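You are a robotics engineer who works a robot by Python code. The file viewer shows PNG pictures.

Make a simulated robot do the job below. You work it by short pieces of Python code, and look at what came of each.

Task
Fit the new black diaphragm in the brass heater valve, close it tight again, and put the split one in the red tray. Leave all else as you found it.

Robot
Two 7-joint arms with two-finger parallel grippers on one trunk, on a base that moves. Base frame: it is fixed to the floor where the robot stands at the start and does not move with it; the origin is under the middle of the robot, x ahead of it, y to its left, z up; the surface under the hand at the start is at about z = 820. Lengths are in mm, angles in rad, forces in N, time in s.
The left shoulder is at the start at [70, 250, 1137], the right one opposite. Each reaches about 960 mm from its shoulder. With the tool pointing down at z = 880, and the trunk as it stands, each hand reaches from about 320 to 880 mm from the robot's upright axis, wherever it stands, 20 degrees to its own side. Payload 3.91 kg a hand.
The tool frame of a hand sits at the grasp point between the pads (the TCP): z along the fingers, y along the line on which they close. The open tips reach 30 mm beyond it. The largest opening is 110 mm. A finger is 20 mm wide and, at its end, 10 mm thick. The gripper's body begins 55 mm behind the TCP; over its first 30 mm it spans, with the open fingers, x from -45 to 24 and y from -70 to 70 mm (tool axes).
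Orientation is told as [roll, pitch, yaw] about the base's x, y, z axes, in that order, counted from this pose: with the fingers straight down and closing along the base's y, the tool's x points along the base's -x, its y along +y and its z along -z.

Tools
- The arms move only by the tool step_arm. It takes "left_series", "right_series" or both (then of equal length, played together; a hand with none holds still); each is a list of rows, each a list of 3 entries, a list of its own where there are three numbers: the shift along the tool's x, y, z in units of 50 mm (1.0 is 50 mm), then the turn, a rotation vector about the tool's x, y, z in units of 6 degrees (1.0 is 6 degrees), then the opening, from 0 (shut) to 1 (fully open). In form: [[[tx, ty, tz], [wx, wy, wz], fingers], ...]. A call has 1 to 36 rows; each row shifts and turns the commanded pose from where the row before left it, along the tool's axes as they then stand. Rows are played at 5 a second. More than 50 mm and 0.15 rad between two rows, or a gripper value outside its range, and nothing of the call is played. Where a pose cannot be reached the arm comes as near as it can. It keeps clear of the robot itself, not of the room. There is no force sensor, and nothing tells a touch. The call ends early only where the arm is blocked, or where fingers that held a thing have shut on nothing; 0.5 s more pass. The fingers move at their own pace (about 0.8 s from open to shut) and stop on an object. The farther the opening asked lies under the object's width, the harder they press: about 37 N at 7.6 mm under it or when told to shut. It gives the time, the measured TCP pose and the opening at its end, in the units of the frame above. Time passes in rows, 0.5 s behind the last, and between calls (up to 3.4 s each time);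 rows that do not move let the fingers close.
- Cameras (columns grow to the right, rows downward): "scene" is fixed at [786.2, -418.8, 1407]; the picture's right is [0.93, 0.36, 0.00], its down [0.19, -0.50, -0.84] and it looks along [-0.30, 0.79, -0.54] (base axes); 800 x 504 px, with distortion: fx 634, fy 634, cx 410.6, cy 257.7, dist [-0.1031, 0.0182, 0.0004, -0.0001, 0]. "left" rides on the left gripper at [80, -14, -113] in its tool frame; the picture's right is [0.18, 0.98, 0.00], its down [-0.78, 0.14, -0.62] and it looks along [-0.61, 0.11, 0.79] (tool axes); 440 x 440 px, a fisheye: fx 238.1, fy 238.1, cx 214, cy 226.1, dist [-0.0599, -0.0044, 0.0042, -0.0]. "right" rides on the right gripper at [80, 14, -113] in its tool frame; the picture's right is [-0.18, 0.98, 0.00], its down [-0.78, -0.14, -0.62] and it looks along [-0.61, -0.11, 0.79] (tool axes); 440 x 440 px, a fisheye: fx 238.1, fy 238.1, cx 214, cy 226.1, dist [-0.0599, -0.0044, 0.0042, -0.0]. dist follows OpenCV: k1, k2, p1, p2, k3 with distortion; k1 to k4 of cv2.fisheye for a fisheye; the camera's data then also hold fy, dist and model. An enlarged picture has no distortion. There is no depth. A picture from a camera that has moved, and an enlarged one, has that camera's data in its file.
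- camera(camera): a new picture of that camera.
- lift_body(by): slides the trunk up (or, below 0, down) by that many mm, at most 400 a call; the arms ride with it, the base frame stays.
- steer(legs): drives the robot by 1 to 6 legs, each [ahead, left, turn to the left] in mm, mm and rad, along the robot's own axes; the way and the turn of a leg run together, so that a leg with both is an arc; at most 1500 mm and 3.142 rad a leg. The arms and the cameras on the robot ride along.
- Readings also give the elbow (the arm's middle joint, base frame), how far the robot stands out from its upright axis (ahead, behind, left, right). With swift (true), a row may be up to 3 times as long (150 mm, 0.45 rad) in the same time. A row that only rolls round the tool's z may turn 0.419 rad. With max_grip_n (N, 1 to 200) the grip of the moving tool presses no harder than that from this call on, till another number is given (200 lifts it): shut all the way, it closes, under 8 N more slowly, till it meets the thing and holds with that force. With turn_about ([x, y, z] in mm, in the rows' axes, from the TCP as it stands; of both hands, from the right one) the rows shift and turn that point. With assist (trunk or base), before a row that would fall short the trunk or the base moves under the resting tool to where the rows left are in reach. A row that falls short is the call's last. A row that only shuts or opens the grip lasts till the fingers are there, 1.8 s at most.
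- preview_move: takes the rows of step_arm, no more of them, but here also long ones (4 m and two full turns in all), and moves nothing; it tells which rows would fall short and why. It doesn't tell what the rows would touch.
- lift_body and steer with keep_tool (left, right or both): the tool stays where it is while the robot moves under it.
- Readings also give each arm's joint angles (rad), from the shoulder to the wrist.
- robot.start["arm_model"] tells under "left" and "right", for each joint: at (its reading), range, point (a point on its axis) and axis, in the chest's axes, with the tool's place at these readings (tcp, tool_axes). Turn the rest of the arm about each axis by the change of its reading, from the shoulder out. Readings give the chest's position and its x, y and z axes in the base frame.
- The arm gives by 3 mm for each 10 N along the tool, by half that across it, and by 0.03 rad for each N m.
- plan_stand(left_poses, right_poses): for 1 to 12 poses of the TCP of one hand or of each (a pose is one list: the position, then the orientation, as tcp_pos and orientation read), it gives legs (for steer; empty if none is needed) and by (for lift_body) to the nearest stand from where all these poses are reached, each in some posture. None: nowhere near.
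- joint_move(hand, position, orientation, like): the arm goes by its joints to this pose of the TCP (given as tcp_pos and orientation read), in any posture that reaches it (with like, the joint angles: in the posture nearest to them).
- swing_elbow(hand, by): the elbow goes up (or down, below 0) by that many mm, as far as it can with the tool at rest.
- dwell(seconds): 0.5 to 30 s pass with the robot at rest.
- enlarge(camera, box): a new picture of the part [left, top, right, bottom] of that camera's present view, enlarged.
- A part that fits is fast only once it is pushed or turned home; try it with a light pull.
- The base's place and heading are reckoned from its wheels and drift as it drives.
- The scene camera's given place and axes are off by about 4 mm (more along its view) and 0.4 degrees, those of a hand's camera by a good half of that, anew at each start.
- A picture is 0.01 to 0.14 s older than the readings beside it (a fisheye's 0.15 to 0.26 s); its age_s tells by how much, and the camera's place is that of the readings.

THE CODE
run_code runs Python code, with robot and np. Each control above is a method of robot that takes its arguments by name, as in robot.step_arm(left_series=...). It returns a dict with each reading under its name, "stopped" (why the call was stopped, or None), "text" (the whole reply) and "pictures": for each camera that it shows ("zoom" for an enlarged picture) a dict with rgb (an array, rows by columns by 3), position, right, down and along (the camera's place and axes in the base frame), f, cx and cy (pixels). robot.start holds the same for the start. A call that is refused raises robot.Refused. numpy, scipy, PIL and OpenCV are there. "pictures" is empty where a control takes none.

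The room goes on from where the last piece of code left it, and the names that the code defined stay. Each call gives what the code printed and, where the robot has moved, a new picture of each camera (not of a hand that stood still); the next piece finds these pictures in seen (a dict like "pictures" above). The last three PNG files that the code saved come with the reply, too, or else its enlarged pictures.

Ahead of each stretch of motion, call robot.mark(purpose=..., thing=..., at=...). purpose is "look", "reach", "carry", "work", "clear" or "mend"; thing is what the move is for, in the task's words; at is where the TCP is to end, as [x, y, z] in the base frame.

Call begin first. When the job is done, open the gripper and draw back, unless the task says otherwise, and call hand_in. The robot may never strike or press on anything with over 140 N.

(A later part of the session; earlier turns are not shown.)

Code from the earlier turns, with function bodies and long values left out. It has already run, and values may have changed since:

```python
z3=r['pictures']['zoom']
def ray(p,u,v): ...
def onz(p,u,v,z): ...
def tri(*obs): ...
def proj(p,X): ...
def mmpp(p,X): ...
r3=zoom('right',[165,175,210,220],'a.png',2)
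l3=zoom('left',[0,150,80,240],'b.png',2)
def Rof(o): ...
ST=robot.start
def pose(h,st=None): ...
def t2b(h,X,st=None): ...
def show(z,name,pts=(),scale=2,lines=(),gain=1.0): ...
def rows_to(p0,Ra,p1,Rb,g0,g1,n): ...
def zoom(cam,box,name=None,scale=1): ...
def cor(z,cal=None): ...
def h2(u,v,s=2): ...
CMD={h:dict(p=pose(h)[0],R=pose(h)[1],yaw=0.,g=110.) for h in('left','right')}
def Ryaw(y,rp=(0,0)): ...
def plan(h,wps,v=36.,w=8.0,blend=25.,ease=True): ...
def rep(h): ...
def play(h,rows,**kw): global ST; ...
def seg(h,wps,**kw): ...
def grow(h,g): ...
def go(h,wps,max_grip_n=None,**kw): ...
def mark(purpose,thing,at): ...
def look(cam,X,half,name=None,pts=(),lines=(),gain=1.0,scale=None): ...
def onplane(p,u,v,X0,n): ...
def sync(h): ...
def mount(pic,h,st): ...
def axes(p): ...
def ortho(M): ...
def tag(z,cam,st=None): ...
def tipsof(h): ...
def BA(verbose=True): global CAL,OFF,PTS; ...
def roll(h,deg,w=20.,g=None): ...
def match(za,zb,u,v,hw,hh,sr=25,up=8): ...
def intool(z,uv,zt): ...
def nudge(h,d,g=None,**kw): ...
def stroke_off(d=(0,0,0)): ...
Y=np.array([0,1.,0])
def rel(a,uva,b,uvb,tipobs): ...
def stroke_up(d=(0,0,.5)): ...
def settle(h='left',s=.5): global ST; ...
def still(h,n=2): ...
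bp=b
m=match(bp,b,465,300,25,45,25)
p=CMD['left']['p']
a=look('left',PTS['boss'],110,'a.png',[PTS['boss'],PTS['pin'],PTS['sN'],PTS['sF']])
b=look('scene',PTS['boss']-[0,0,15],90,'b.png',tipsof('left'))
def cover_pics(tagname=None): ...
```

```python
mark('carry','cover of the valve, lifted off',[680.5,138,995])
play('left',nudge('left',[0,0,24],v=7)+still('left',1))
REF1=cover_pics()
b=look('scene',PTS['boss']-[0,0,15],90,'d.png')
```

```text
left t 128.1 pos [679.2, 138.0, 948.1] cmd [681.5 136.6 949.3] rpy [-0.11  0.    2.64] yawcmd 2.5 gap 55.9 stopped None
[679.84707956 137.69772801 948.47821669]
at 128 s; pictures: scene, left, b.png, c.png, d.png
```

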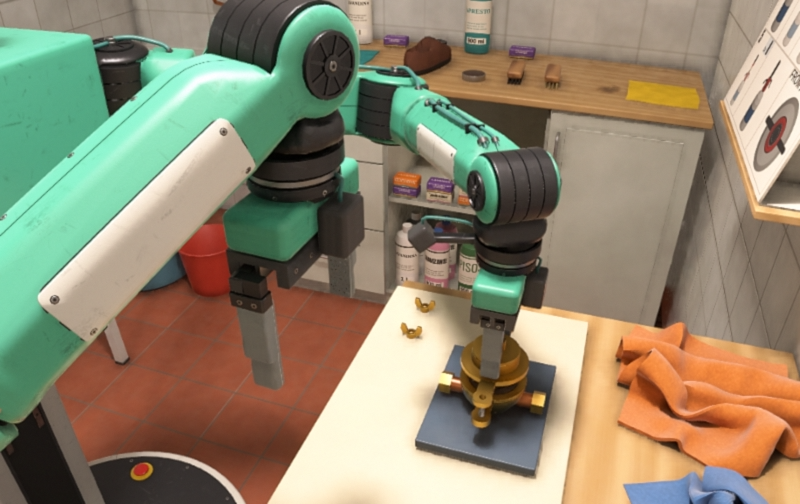

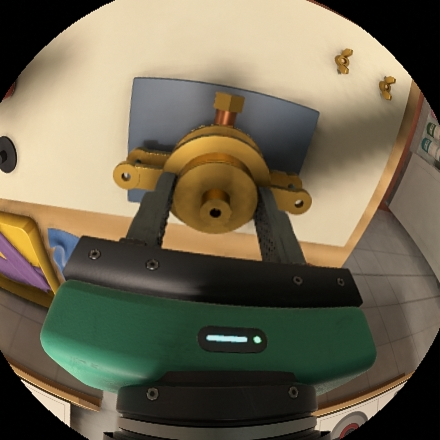

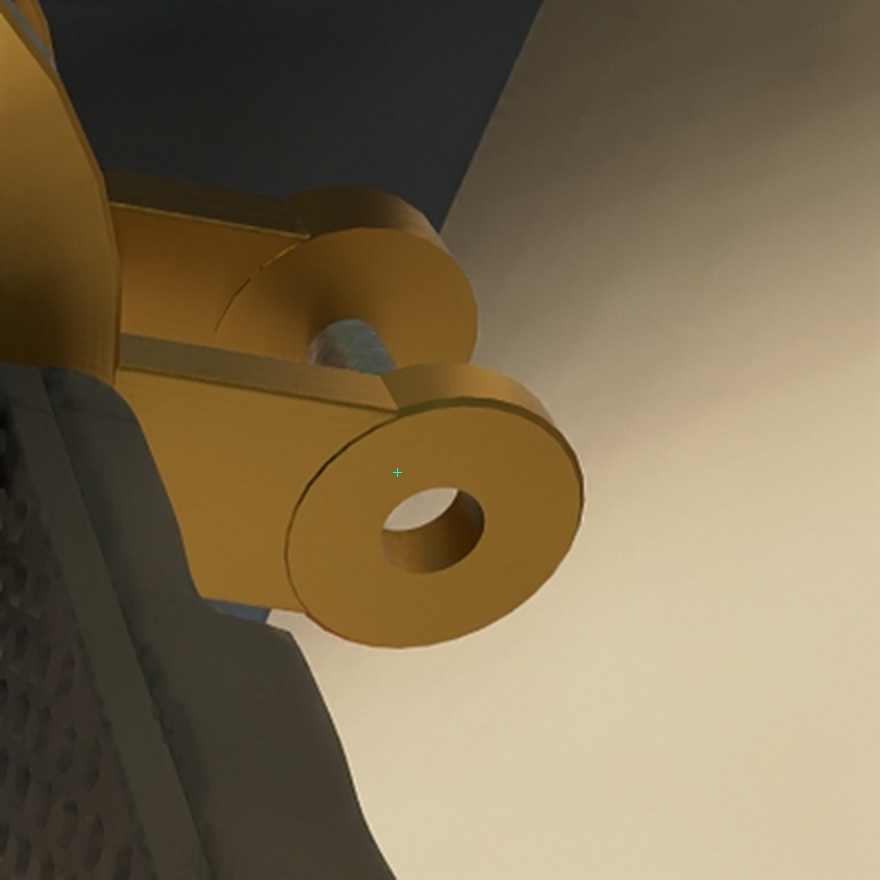

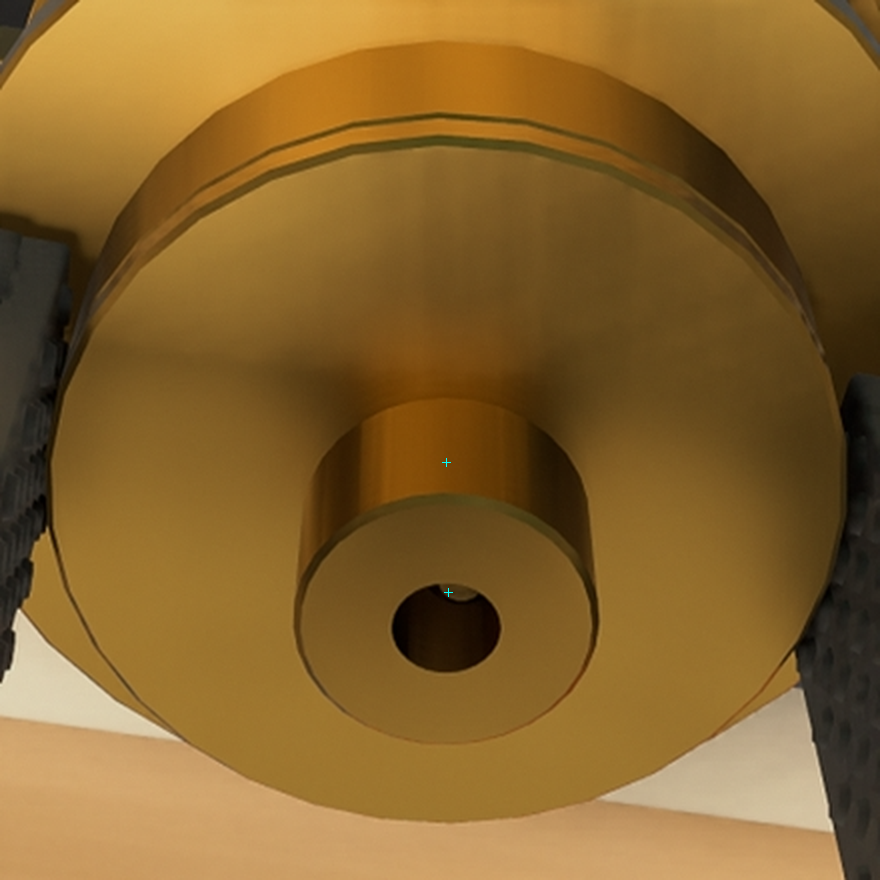

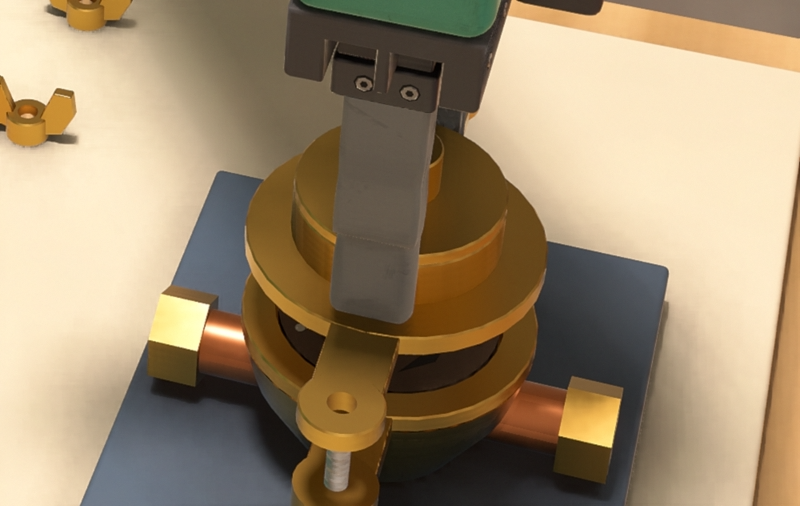

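```python
p=CMD['left']['p']
mark('carry','cover of the valve, held aside',[670,335,1000])
rows=nudge('left',[0,0,18],v=9)+seg('left',[(p+[0,0,62],None,None),([672,335,1005],None,None)],v=26,blend=20)
play('left',rows+still('left',1))
C0=np.array([680.3,138.1,890])
a=look('left',C0+[0,0,20],45,'a.png',[PTS['pin']])
b=look('scene',C0+[0,0,15],60,'b.png',[PTS['pin']],scale=2)
c=look('right',C0+[0,0,15],36,'c.png',[PTS['pin']]);OPEN0=(a,b,c)
```

```text
left t 132.2 pos [671.0, 336.4, 1006.5] cmd [ 672.  335. 1005.] rpy [-0.23  0.    2.64] yawcmd 2.5 gap 55.9 stopped None
at 132 s; pictures: scene, left, a.png, b.png, c.png
```

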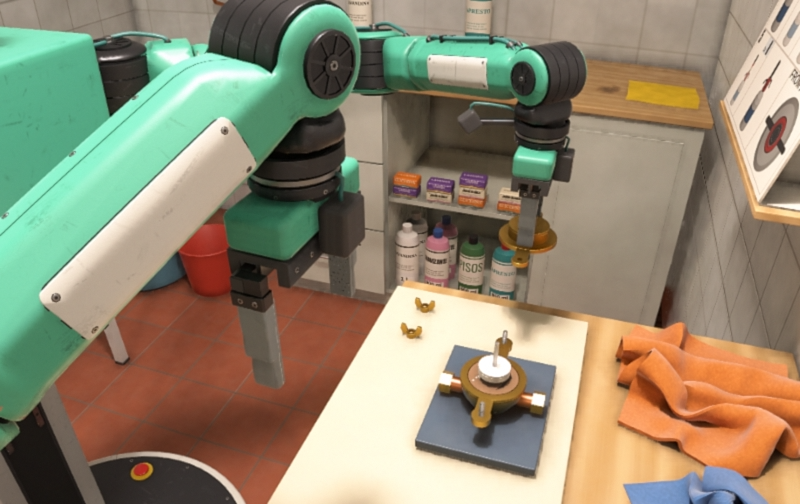

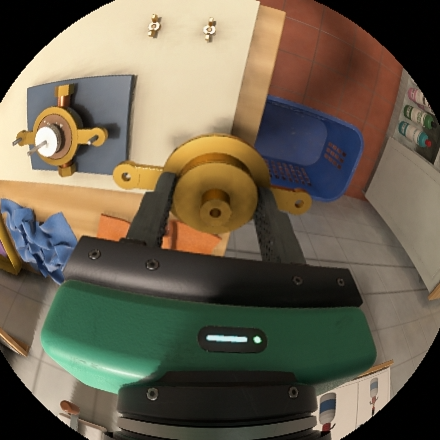

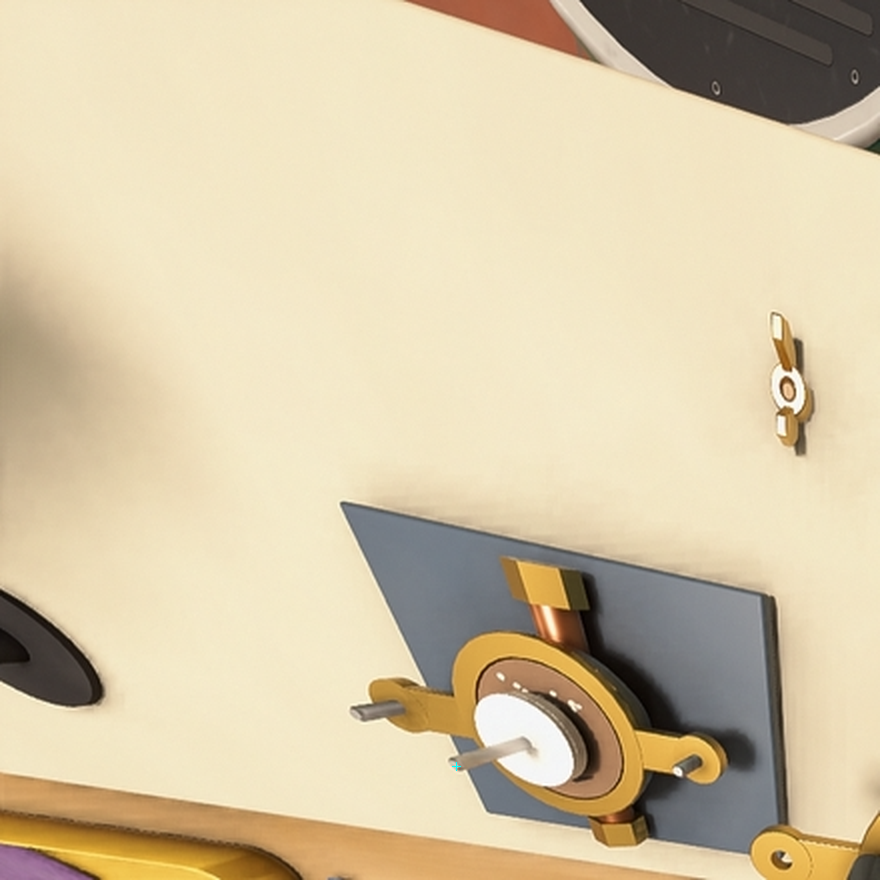

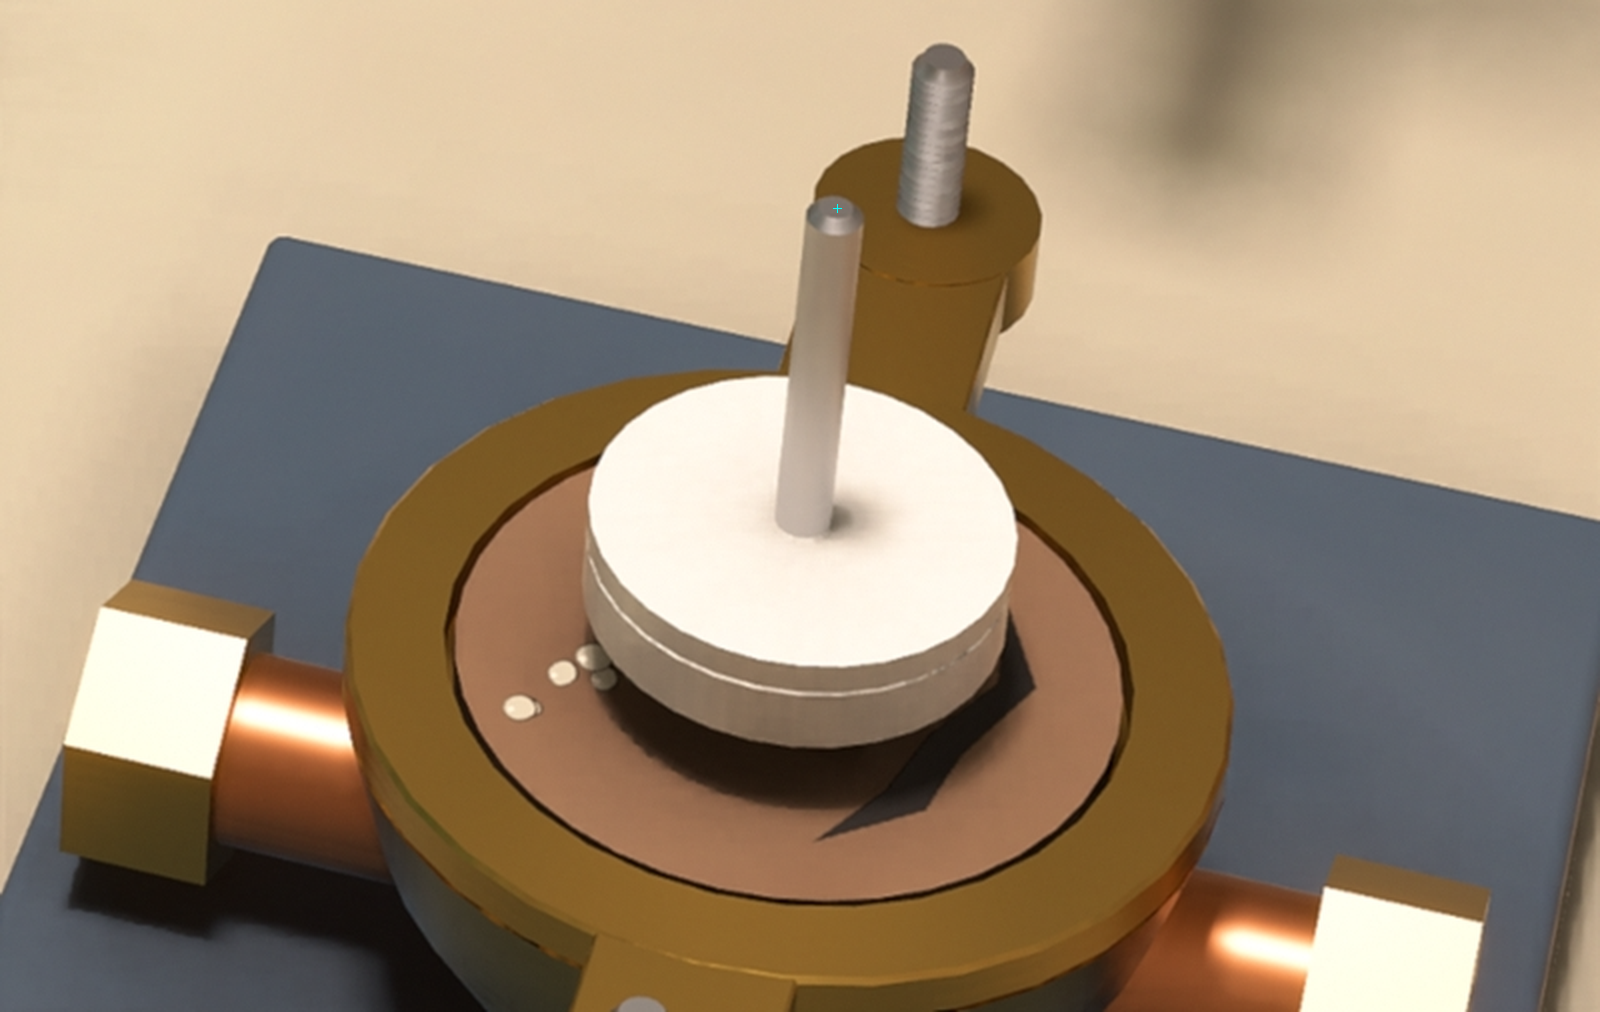

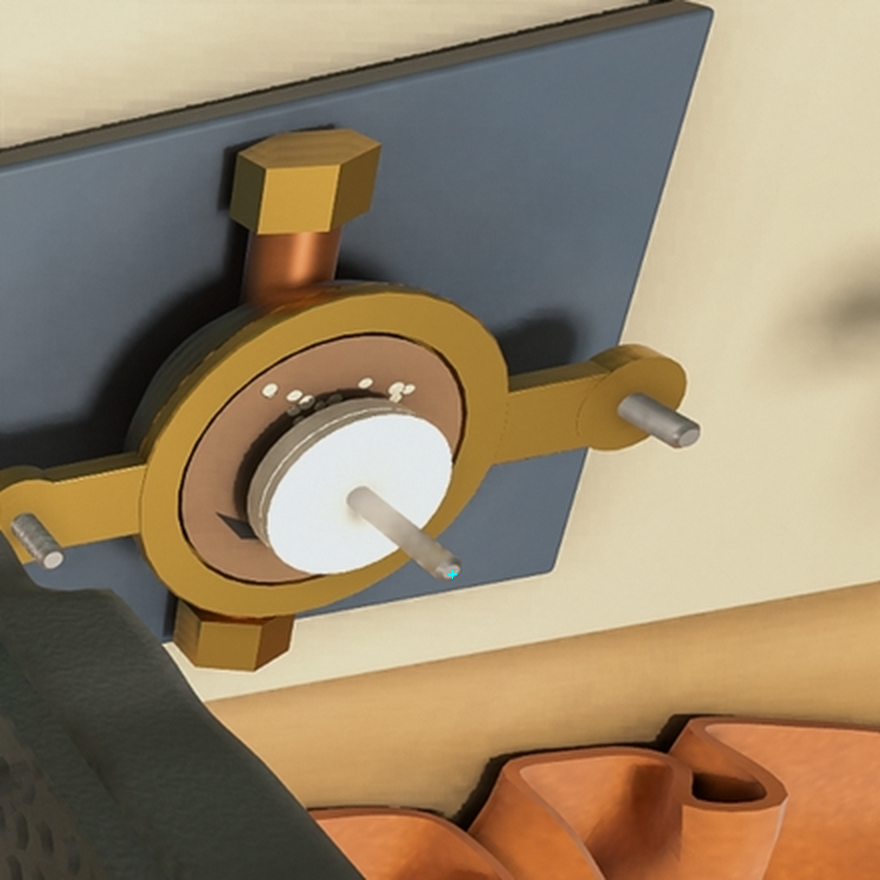

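```python
B,C_,A=cor(b),cor(c),cor(a)
print('plate top',tri((B,*h2(803,520)),(C_,*h2(360,495)),(A,*h2(524,742))))
print('stud base',onplane(B,*h2(929,210),PTS['sF'],Y))
def fitc(p,uvs,z):
    P=np.array([onz(p,*uv,z)[:2] for uv in uvs]);s=np.linalg.lstsq(np.c_[2*P,np.ones(len(P))],(P**2).sum(1),rcond=None)[0]
    r=np.sqrt(s[2]+s[0]**2+s[1]**2);return s[:2].round(2),r.round(2),(np.linalg.norm(P-s[:2],axis=1)-r).std().round(2)
print('plate',fitc(B,[h2(*q) for q in[(588,505),(780,376),(1018,540),(820,666)]],903.5))
print('plate bottom',onplane(B,*h2(815,747),np.array([680,138.1-18.8,0]),Y))
print('flange',fitc(B,[h2(*q) for q in[(347,640),(720,370),(1233,710),(850,985),(432,466),(1140,524)]],887.5))
print('recess',fitc(B,[h2(*q) for q in[(446,635),(520,497),(1131,700),(830,906),(1090,583),(570,828)]],887.5))
print('diaphragm',fitc(B,[h2(*q) for q in[(455,640),(525,503),(1122,700),(830,900),(1084,588),(572,823)]],887.5))
def circ(c,r): return [np.array(c)+[r*np.cos(t),r*np.sin(t),0] for t in np.linspace(0,2*np.pi,49)]
print('new',fitc(cor(r3),[h2(*q) for q in[(230,415),(430,252),(654,445),(455,618)]],835.3),fitc(cor(r3),[h2(*q) for q in[(369,490),(433,434),(499,490),(433,546)]],846))
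zt=zoom('right',[110,95,200,185]);show(zt,'a.png');zl=zoom('left',[0,130,40,190]);show(zl,'b.png')
print('tray corner',tri((cor(z3),304,270),(cor(l3),*h2(300,478))),tri((cor(z3),262,88),(cor(l3),*h2(142,232))))
```

```text
plate top (array([679.6, 137.5, 904.3]), [0.6, 0.5, 0.4])
stud base [677.25316151 204.18870295 886.77552063]
plate (array([679.98, 138.55]), np.float64(19.1), np.float64(0.04))
plate bottom [686.63051488 119.3        895.11706976]
flange (array([680.14, 136.76]), np.float64(39.8), np.float64(0.18))
recess (array([680.05, 137.44]), np.float64(30.79), np.float64(0.19))
diaphragm (array([680.06, 137.33]), np.float64(30.0), np.float64(0.16))
new (array([ 715.31, -167.52]), np.float64(30.07), np.float64(0.01)) (array([ 716.7 , -168.06]), np.float64(9.14), np.float64(0.04))
tray corner (array([ 627.3, -143.7,  852.3]), [0.7, 0.7]) (array([ 532.5, -140.7,  855. ]), [0.0, 0.0])
at 132 s; pictures: a.png, b.png
```

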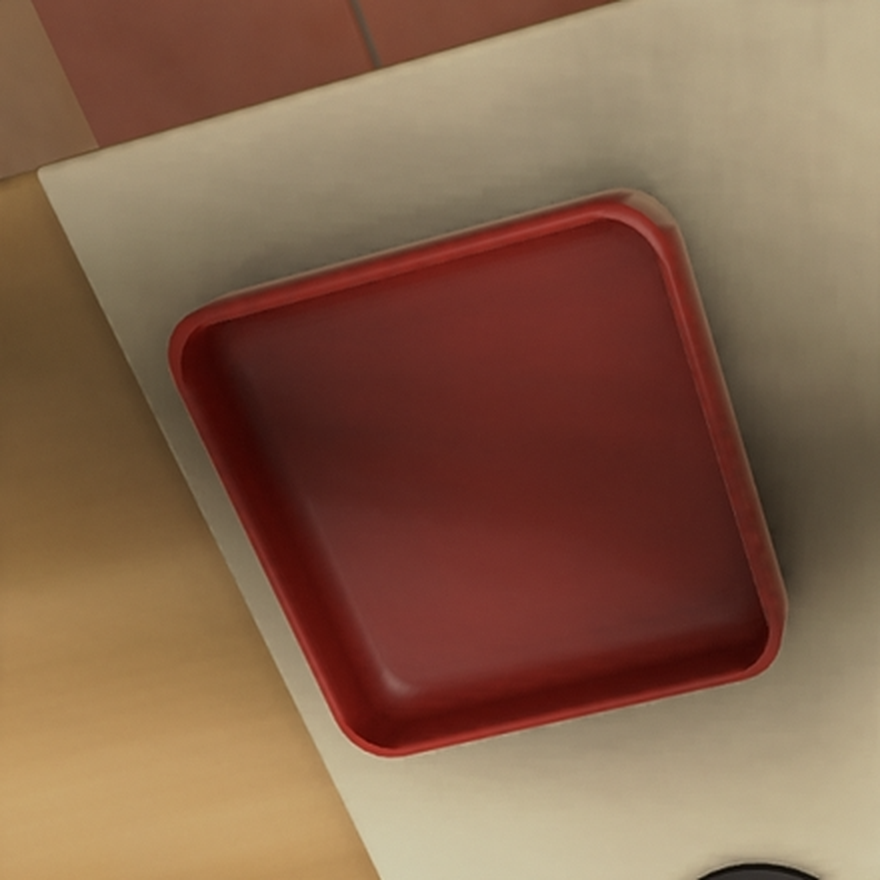

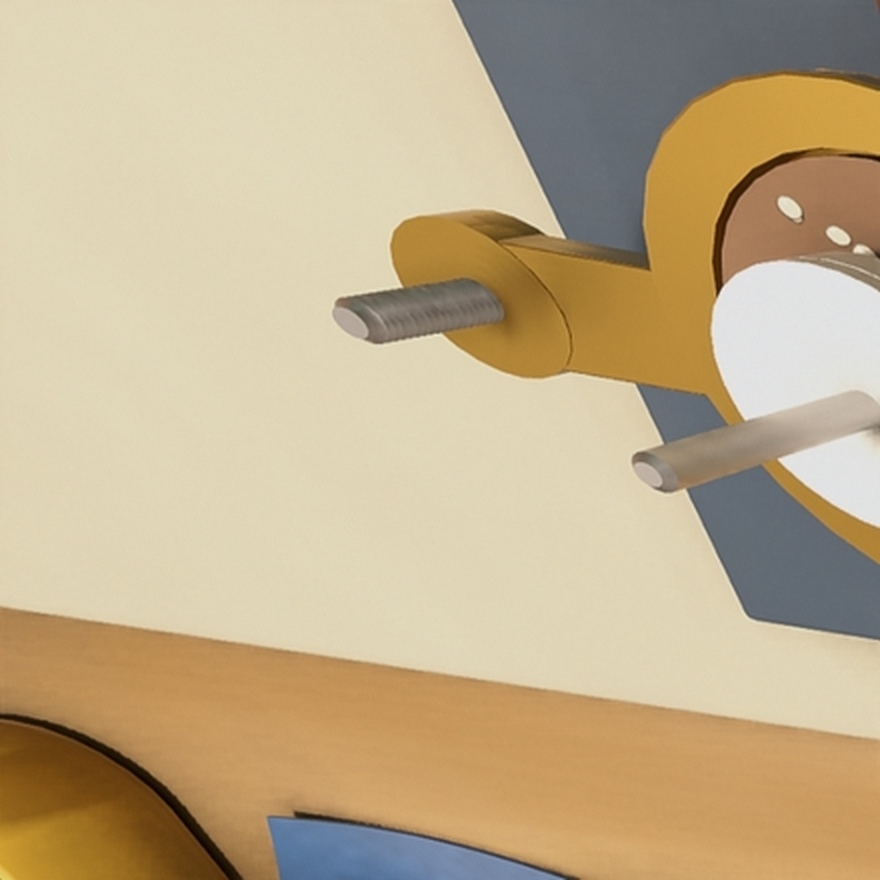

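```python
sync('right');c0=dict(CMD['right'])
rows=seg('right',[([672,128,1010],2.5,56),([680.2,138,985],2.5,54),([680.2,138,946],2.5,54)])
print(robot.preview_move(right_series=rows)['text'])
mark('reach','push plate with the pin',[680.1,138,924])
play('right',rows+still('right',2))
a=look('right',[680,138,904],50,'a.png',[PTS['pin']],lines=[circ([680,138,904],19)]);print(a['tp'],ST['right_joint angles'])
b=look('scene',C0+[0,0,15],60,'b.png',tipsof('right'),scale=1)
c=look('right',[680,138,904],110,'c.png',[PTS['pin'],PTS['sN'],PTS['sF']]+tipsof('right'))
```

```text
every row is in reach
right t 135.8 pos [676.7, 137.2, 947.1] cmd [680.2 138.  946. ] rpy [ 0.17 -0.11  2.41] yawcmd 2.5 gap 53.0 stopped None
[677.20355604 137.47270153 948.18433444] [1.567, -0.148, -1.567, 0.88, -1.58, 1.566, -2.155]
at 136 s; pictures: scene, right, a.png, b.png, c.png
```

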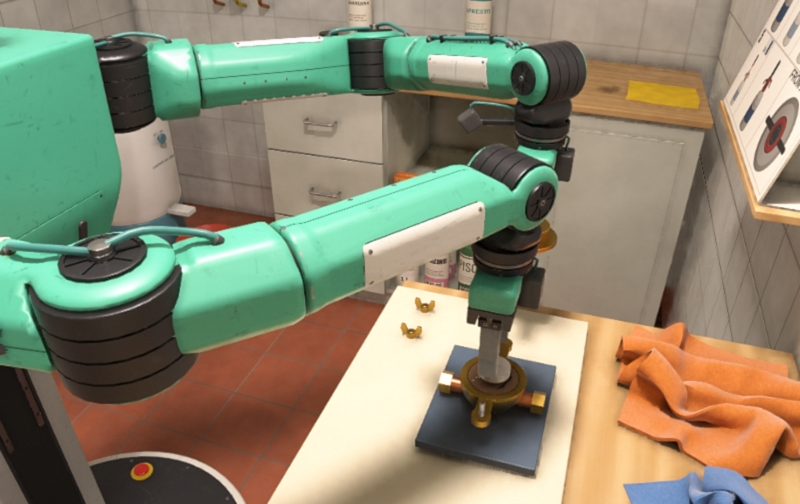

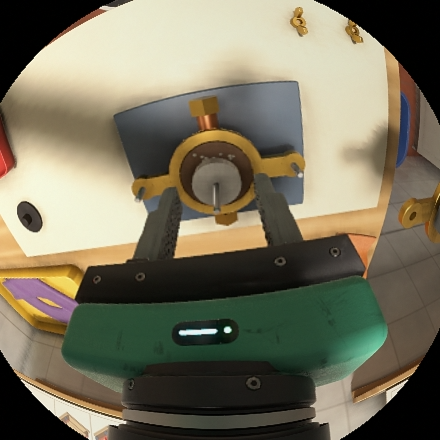

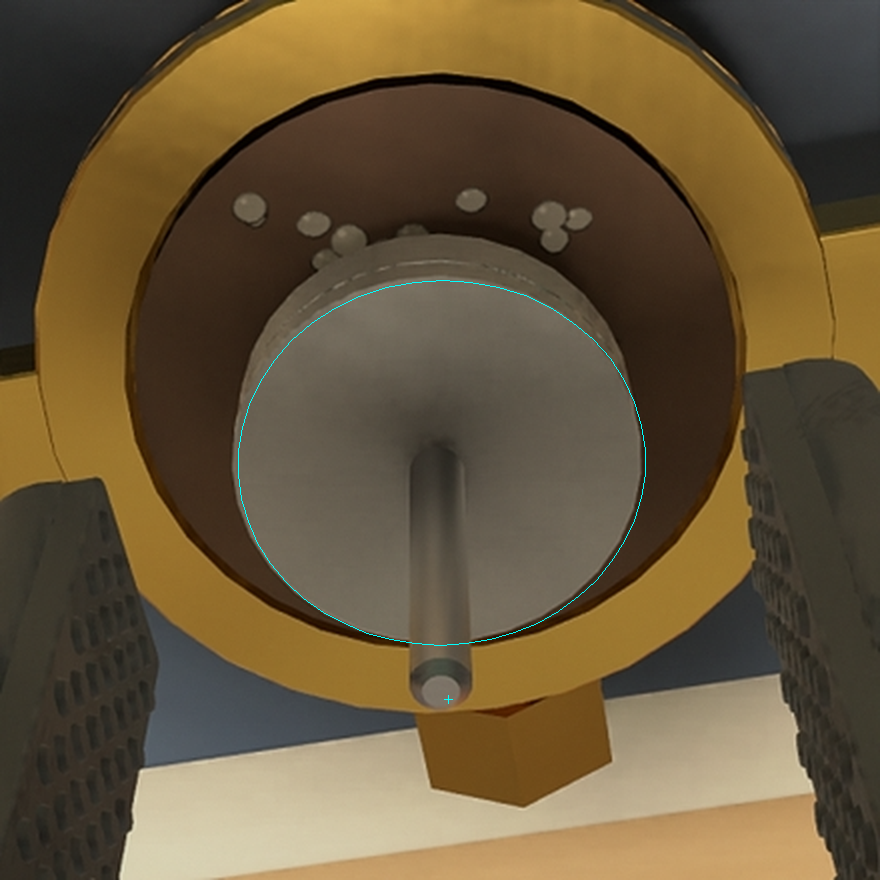

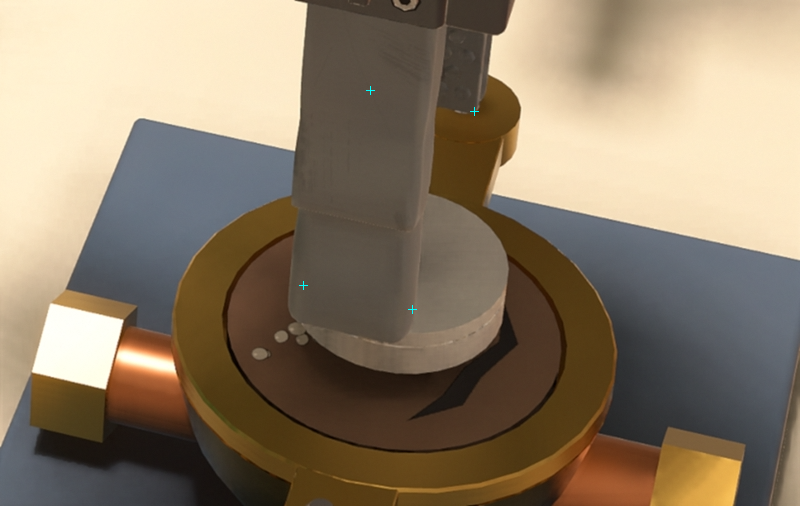

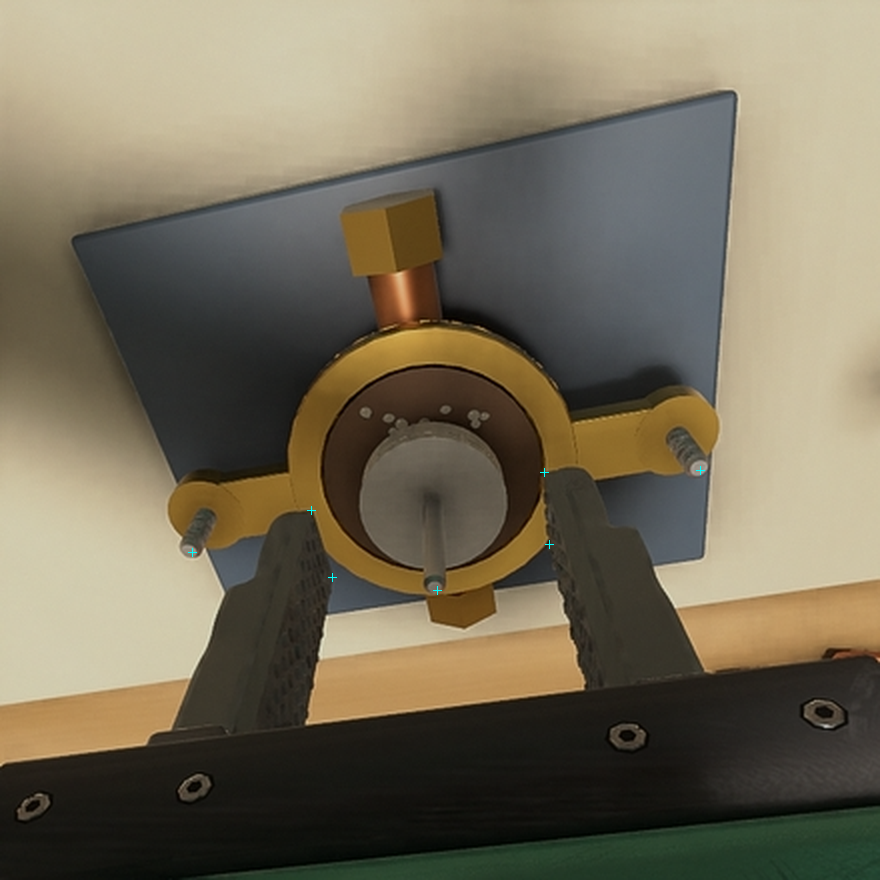

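```python
play('right',nudge('right',[2.2,0,-21.6],48,v=14)+still('right',1))
a=look('right',[680,138,904],50,'a.png',[PTS['pin']],lines=[circ([680,138,904],19)]);print(a['tp'])
err=np.array([679.8,137.7,926.3])-a['tp'];print(err)
assert np.abs(err).max()<2.5
play('right',(nudge('right',err) if np.abs(err).max()>1 else [])+grow('right',0),max_grip_n=20)
a=look('right',[680,138,904],50,'a.png',[PTS['pin']],lines=[circ([680,138,904],19)]);print(a['tp'])
b=look('scene',C0+[0,0,15],60,'b.png',tipsof('right'),scale=1)
PL0=dict(a=a,b=b,cmd=CMD['right']['p'].copy(),fix=zoom('right',[160,130,270,240]))
```

```text
right t 137.2 pos [679.7, 135.7, 924.3] cmd [682.4 138.  924.4] rpy [0.   0.11 2.35] yawcmd 2.5 gap 46.9 stopped None
[679.16676379 135.67779178 925.83930816]
[0.63323621 2.02220822 0.46069184]
right t 138.3 pos [681.0, 138.7, 925.7] cmd [683.  140.  924.9] rpy [-0.11  0.    2.35] yawcmd 2.5 gap 37.2 stopped None
[680.62994997 139.00203414 925.52745078]
at 138 s; pictures: scene, right, a.png, b.png
```

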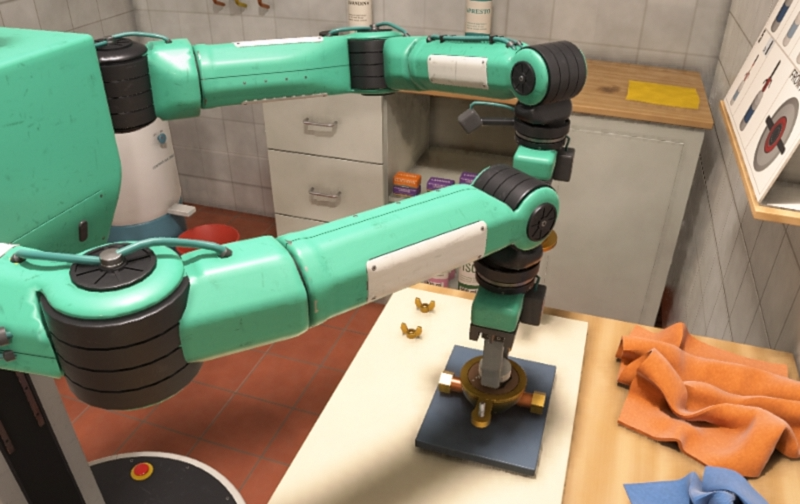

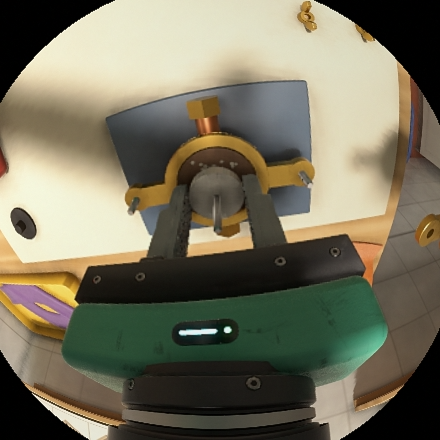

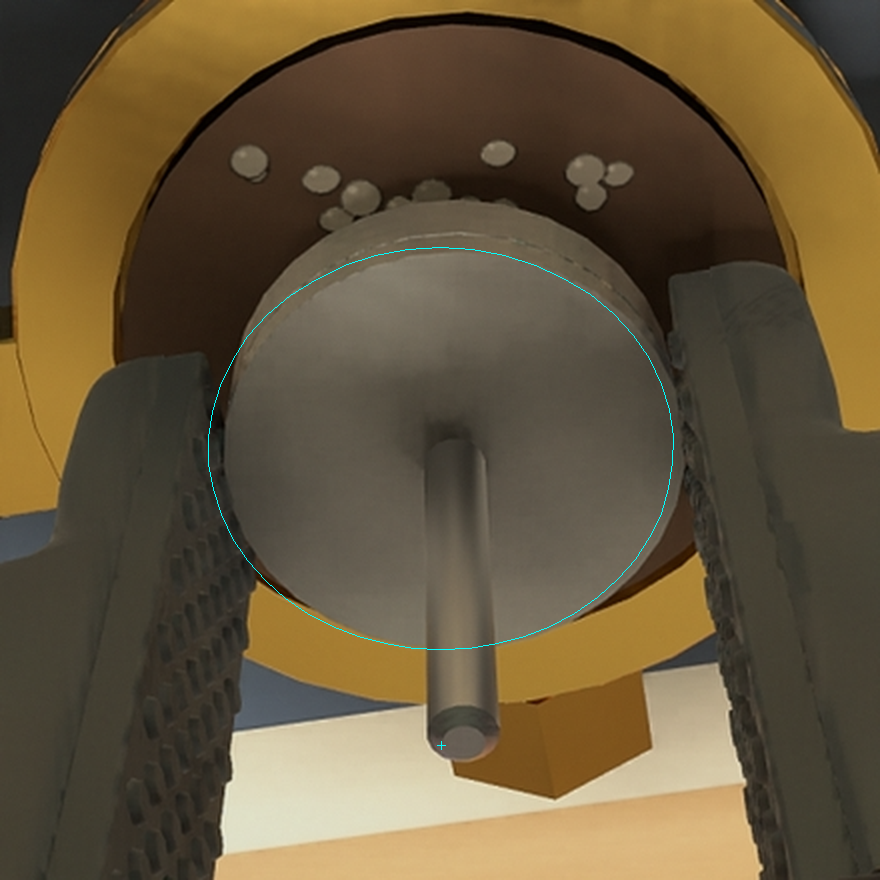

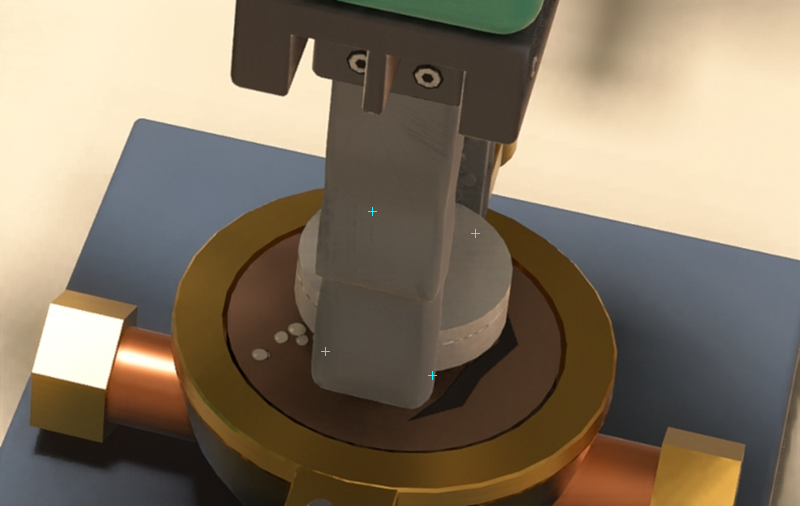

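```python
mark('carry','push plate, to the mat',[690,-30,863])
play('right',nudge('right',[-.2,-.5,12],v=7))
b=look('scene',C0+[0,0,15],60,'c.png');m=match(PL0['b'],b,270,345,25,18);print(m);assert abs(m[1])<6
p=CMD['right']['p']
play('right',seg('right',[(p+[0,0,35],None,None),([692,-29,965],None,None),([692,-29,872],None,None)],v=30)+still('right',2))
a=look('right',[690,-30,840],60,'a.png');print(a['tp'])
b=look('scene',C0+[0,0,15],60,'b.png',scale=2)
c=look('right',PTS['knob'],36,'c.png',[PTS['knob']])
```

```text
right t 139.5 pos [681.2, 137.8, 937.2] cmd [682.8 139.5 936.9] rpy [-0.11  0.    2.35] yawcmd 2.5 gap 37.2 stopped None
(0.12, 0.12, 1.0)
right t 142.5 pos [689.9, -31.0, 873.8] cmd [692. -29. 872.] rpy [-0.06 -0.06  2.35] yawcmd 2.5 gap 37.2 stopped None
[689.34035974 -31.63134381 874.01390036]
at 143 s; pictures: scene, right, a.png, b.png, c.png
```

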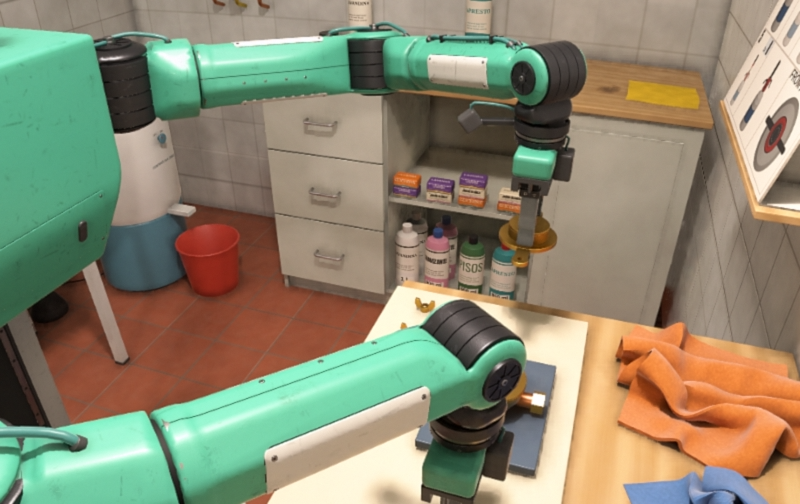

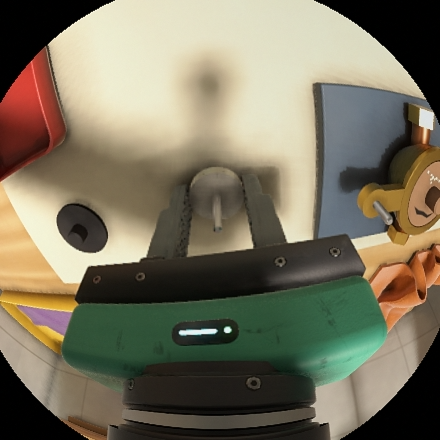

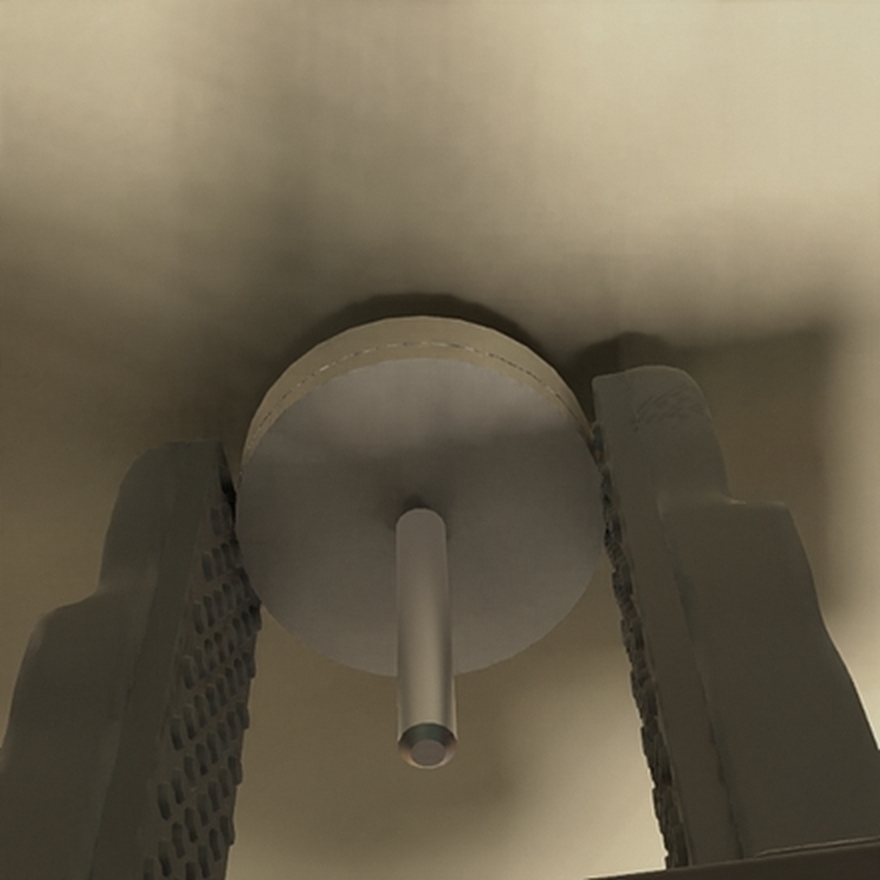

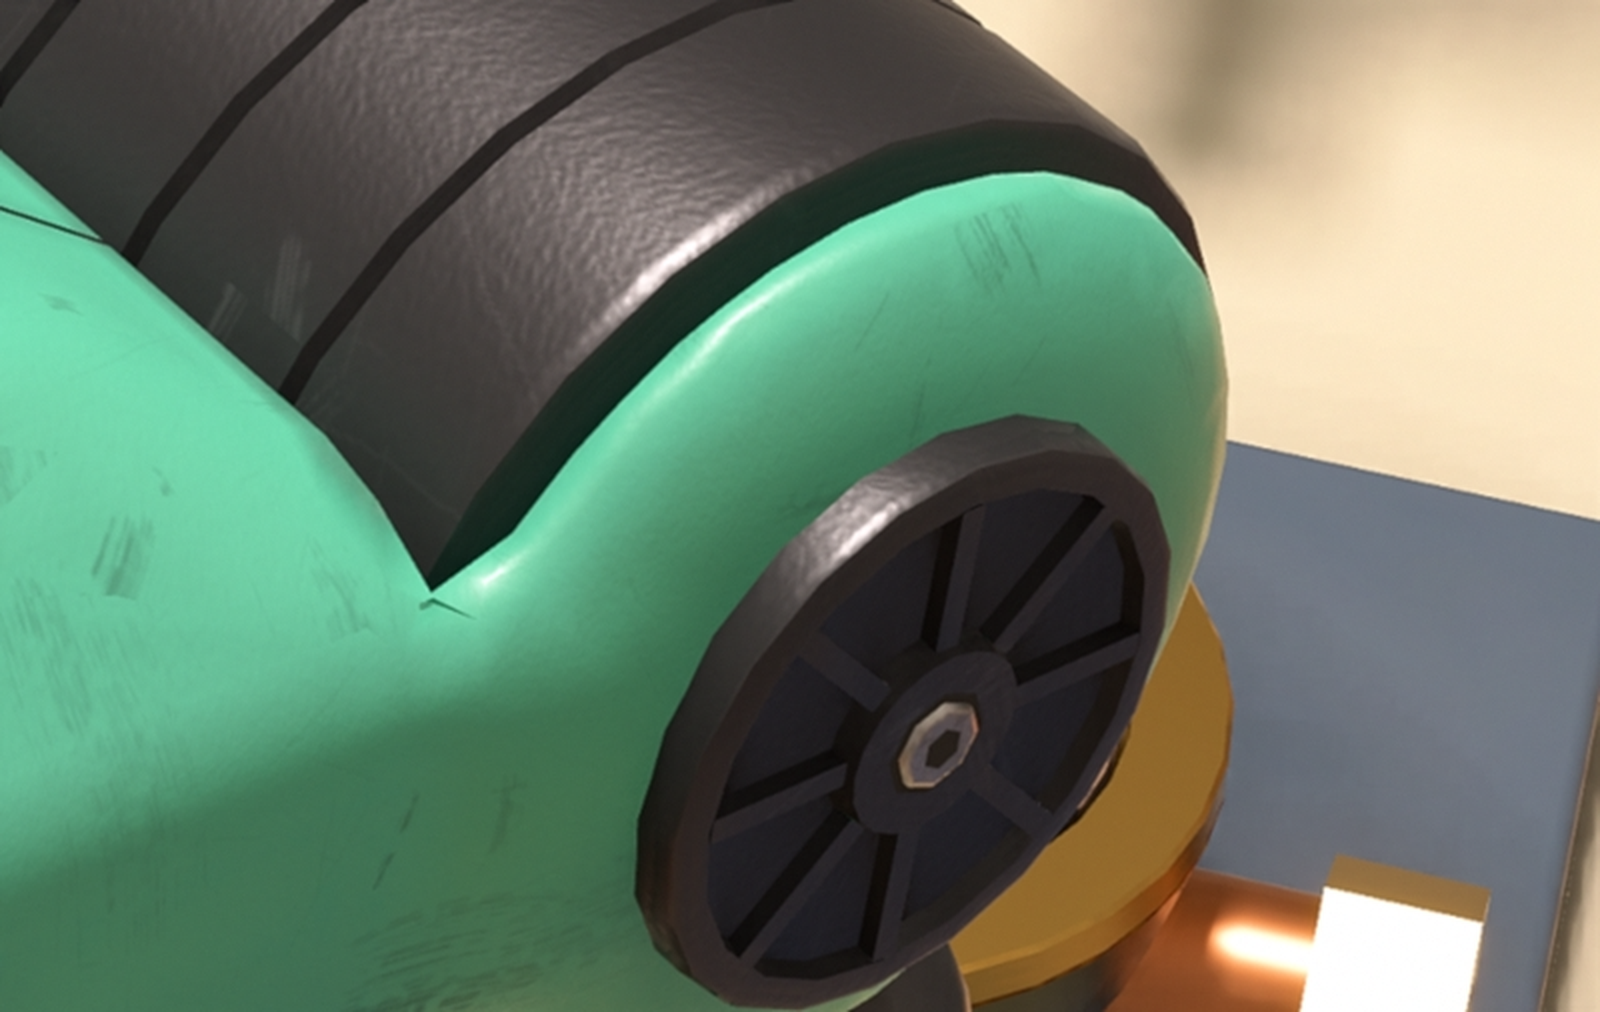

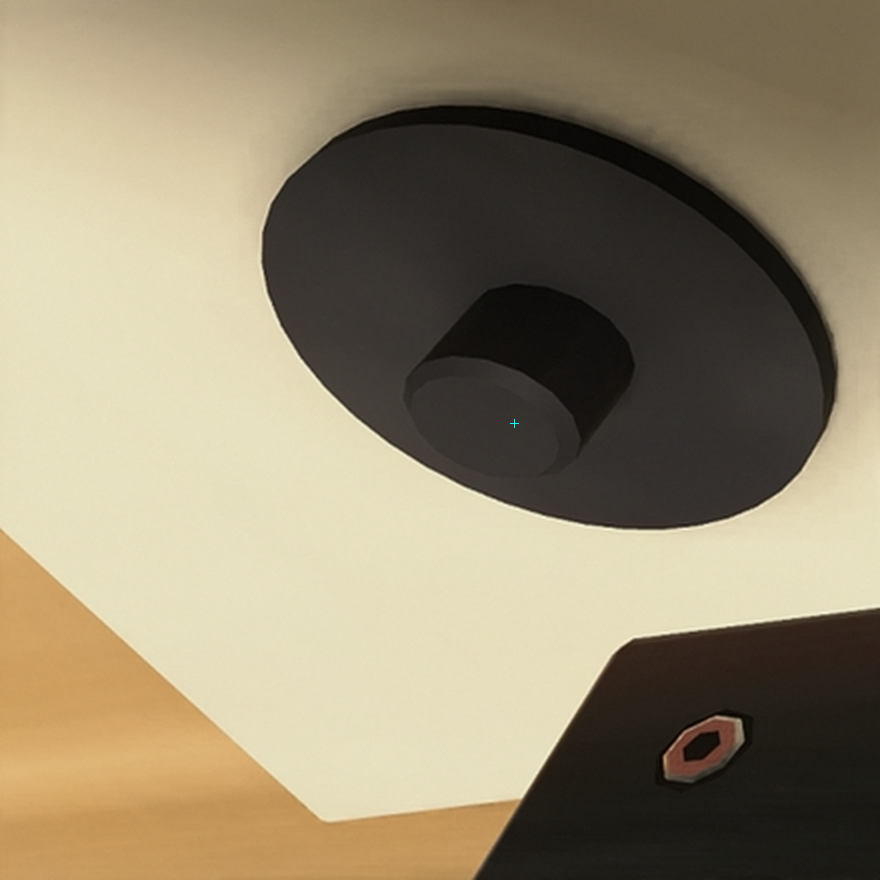

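```python
print('new knob',tri((cor(c),*h2(485,426)),(cor(r3),*h2(432,495))))
KN=tri((cor(c),*h2(485,426)),(cor(r3),*h2(432,495)))[0]
for z_ in(834,836): print(z_,fitc(cor(c),[h2(*q) for q in[(262,250),(440,124),(640,185),(824,410),(650,529),(400,452)]],z_))
play('right',nudge('right',[0,0,-11.2],v=8))
a=look('right',[690,-30,840],60,'c.png');print(a['tp']);PARK=dict(tp=a['tp'],cmd=CMD['right']['p'].copy())
mark('clear','push plate on the mat',[690,-30,960])
play('right',grow('right',50))
mark('reach','split diaphragm in the valve',[680.1,138,919.5])
p=CMD['right']['p']
play('right',seg('right',[(p+[0,0,30],None,None),(p+[0,0,105],None,40),([682.6,138.5,968],None,34),([682.6,138.5,938],None,34)],v=32,blend=20)+still('right',2))
a=look('right',[680,138,895],50,'a.png',lines=[circ([680,138,901],9),circ([680,138,886.7],30.8)]);print(a['tp'])
b=look('scene',C0+[0,0,15],60,'b.png',tipsof('right'))
```

```text
new knob (array([ 713.8, -167.3,  851.2]), [0.4, 0.4])
834 (array([ 716.1 , -170.56]), np.float64(30.22), np.float64(0.34))
836 (array([ 714.69, -168.67]), np.float64(29.84), np.float64(0.33))
right t 143.5 pos [690.0, -30.6, 863.5] cmd [692.  -29.  860.8] rpy [-0.06 -0.06  2.35] yawcmd 2.5 gap 37.2 stopped None
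[690.06606896 -30.92245067 864.35570762]
right t 144.4 pos [691.0, -32.0, 861.9] cmd [692.  -29.  860.8] rpy [-0.17  0.06  2.35] yawcmd 2.5 gap 50.1 stopped None
right t 147.3 pos [679.2, 136.6, 939.1] cmd [682.6 138.5 938. ] rpy [0.17 0.   2.23] yawcmd 2.5 gap 33.4 stopped None
[679.0621895  136.81569303 939.50804927]
at 147 s; pictures: scene, right, c.png, a.png, b.png
```

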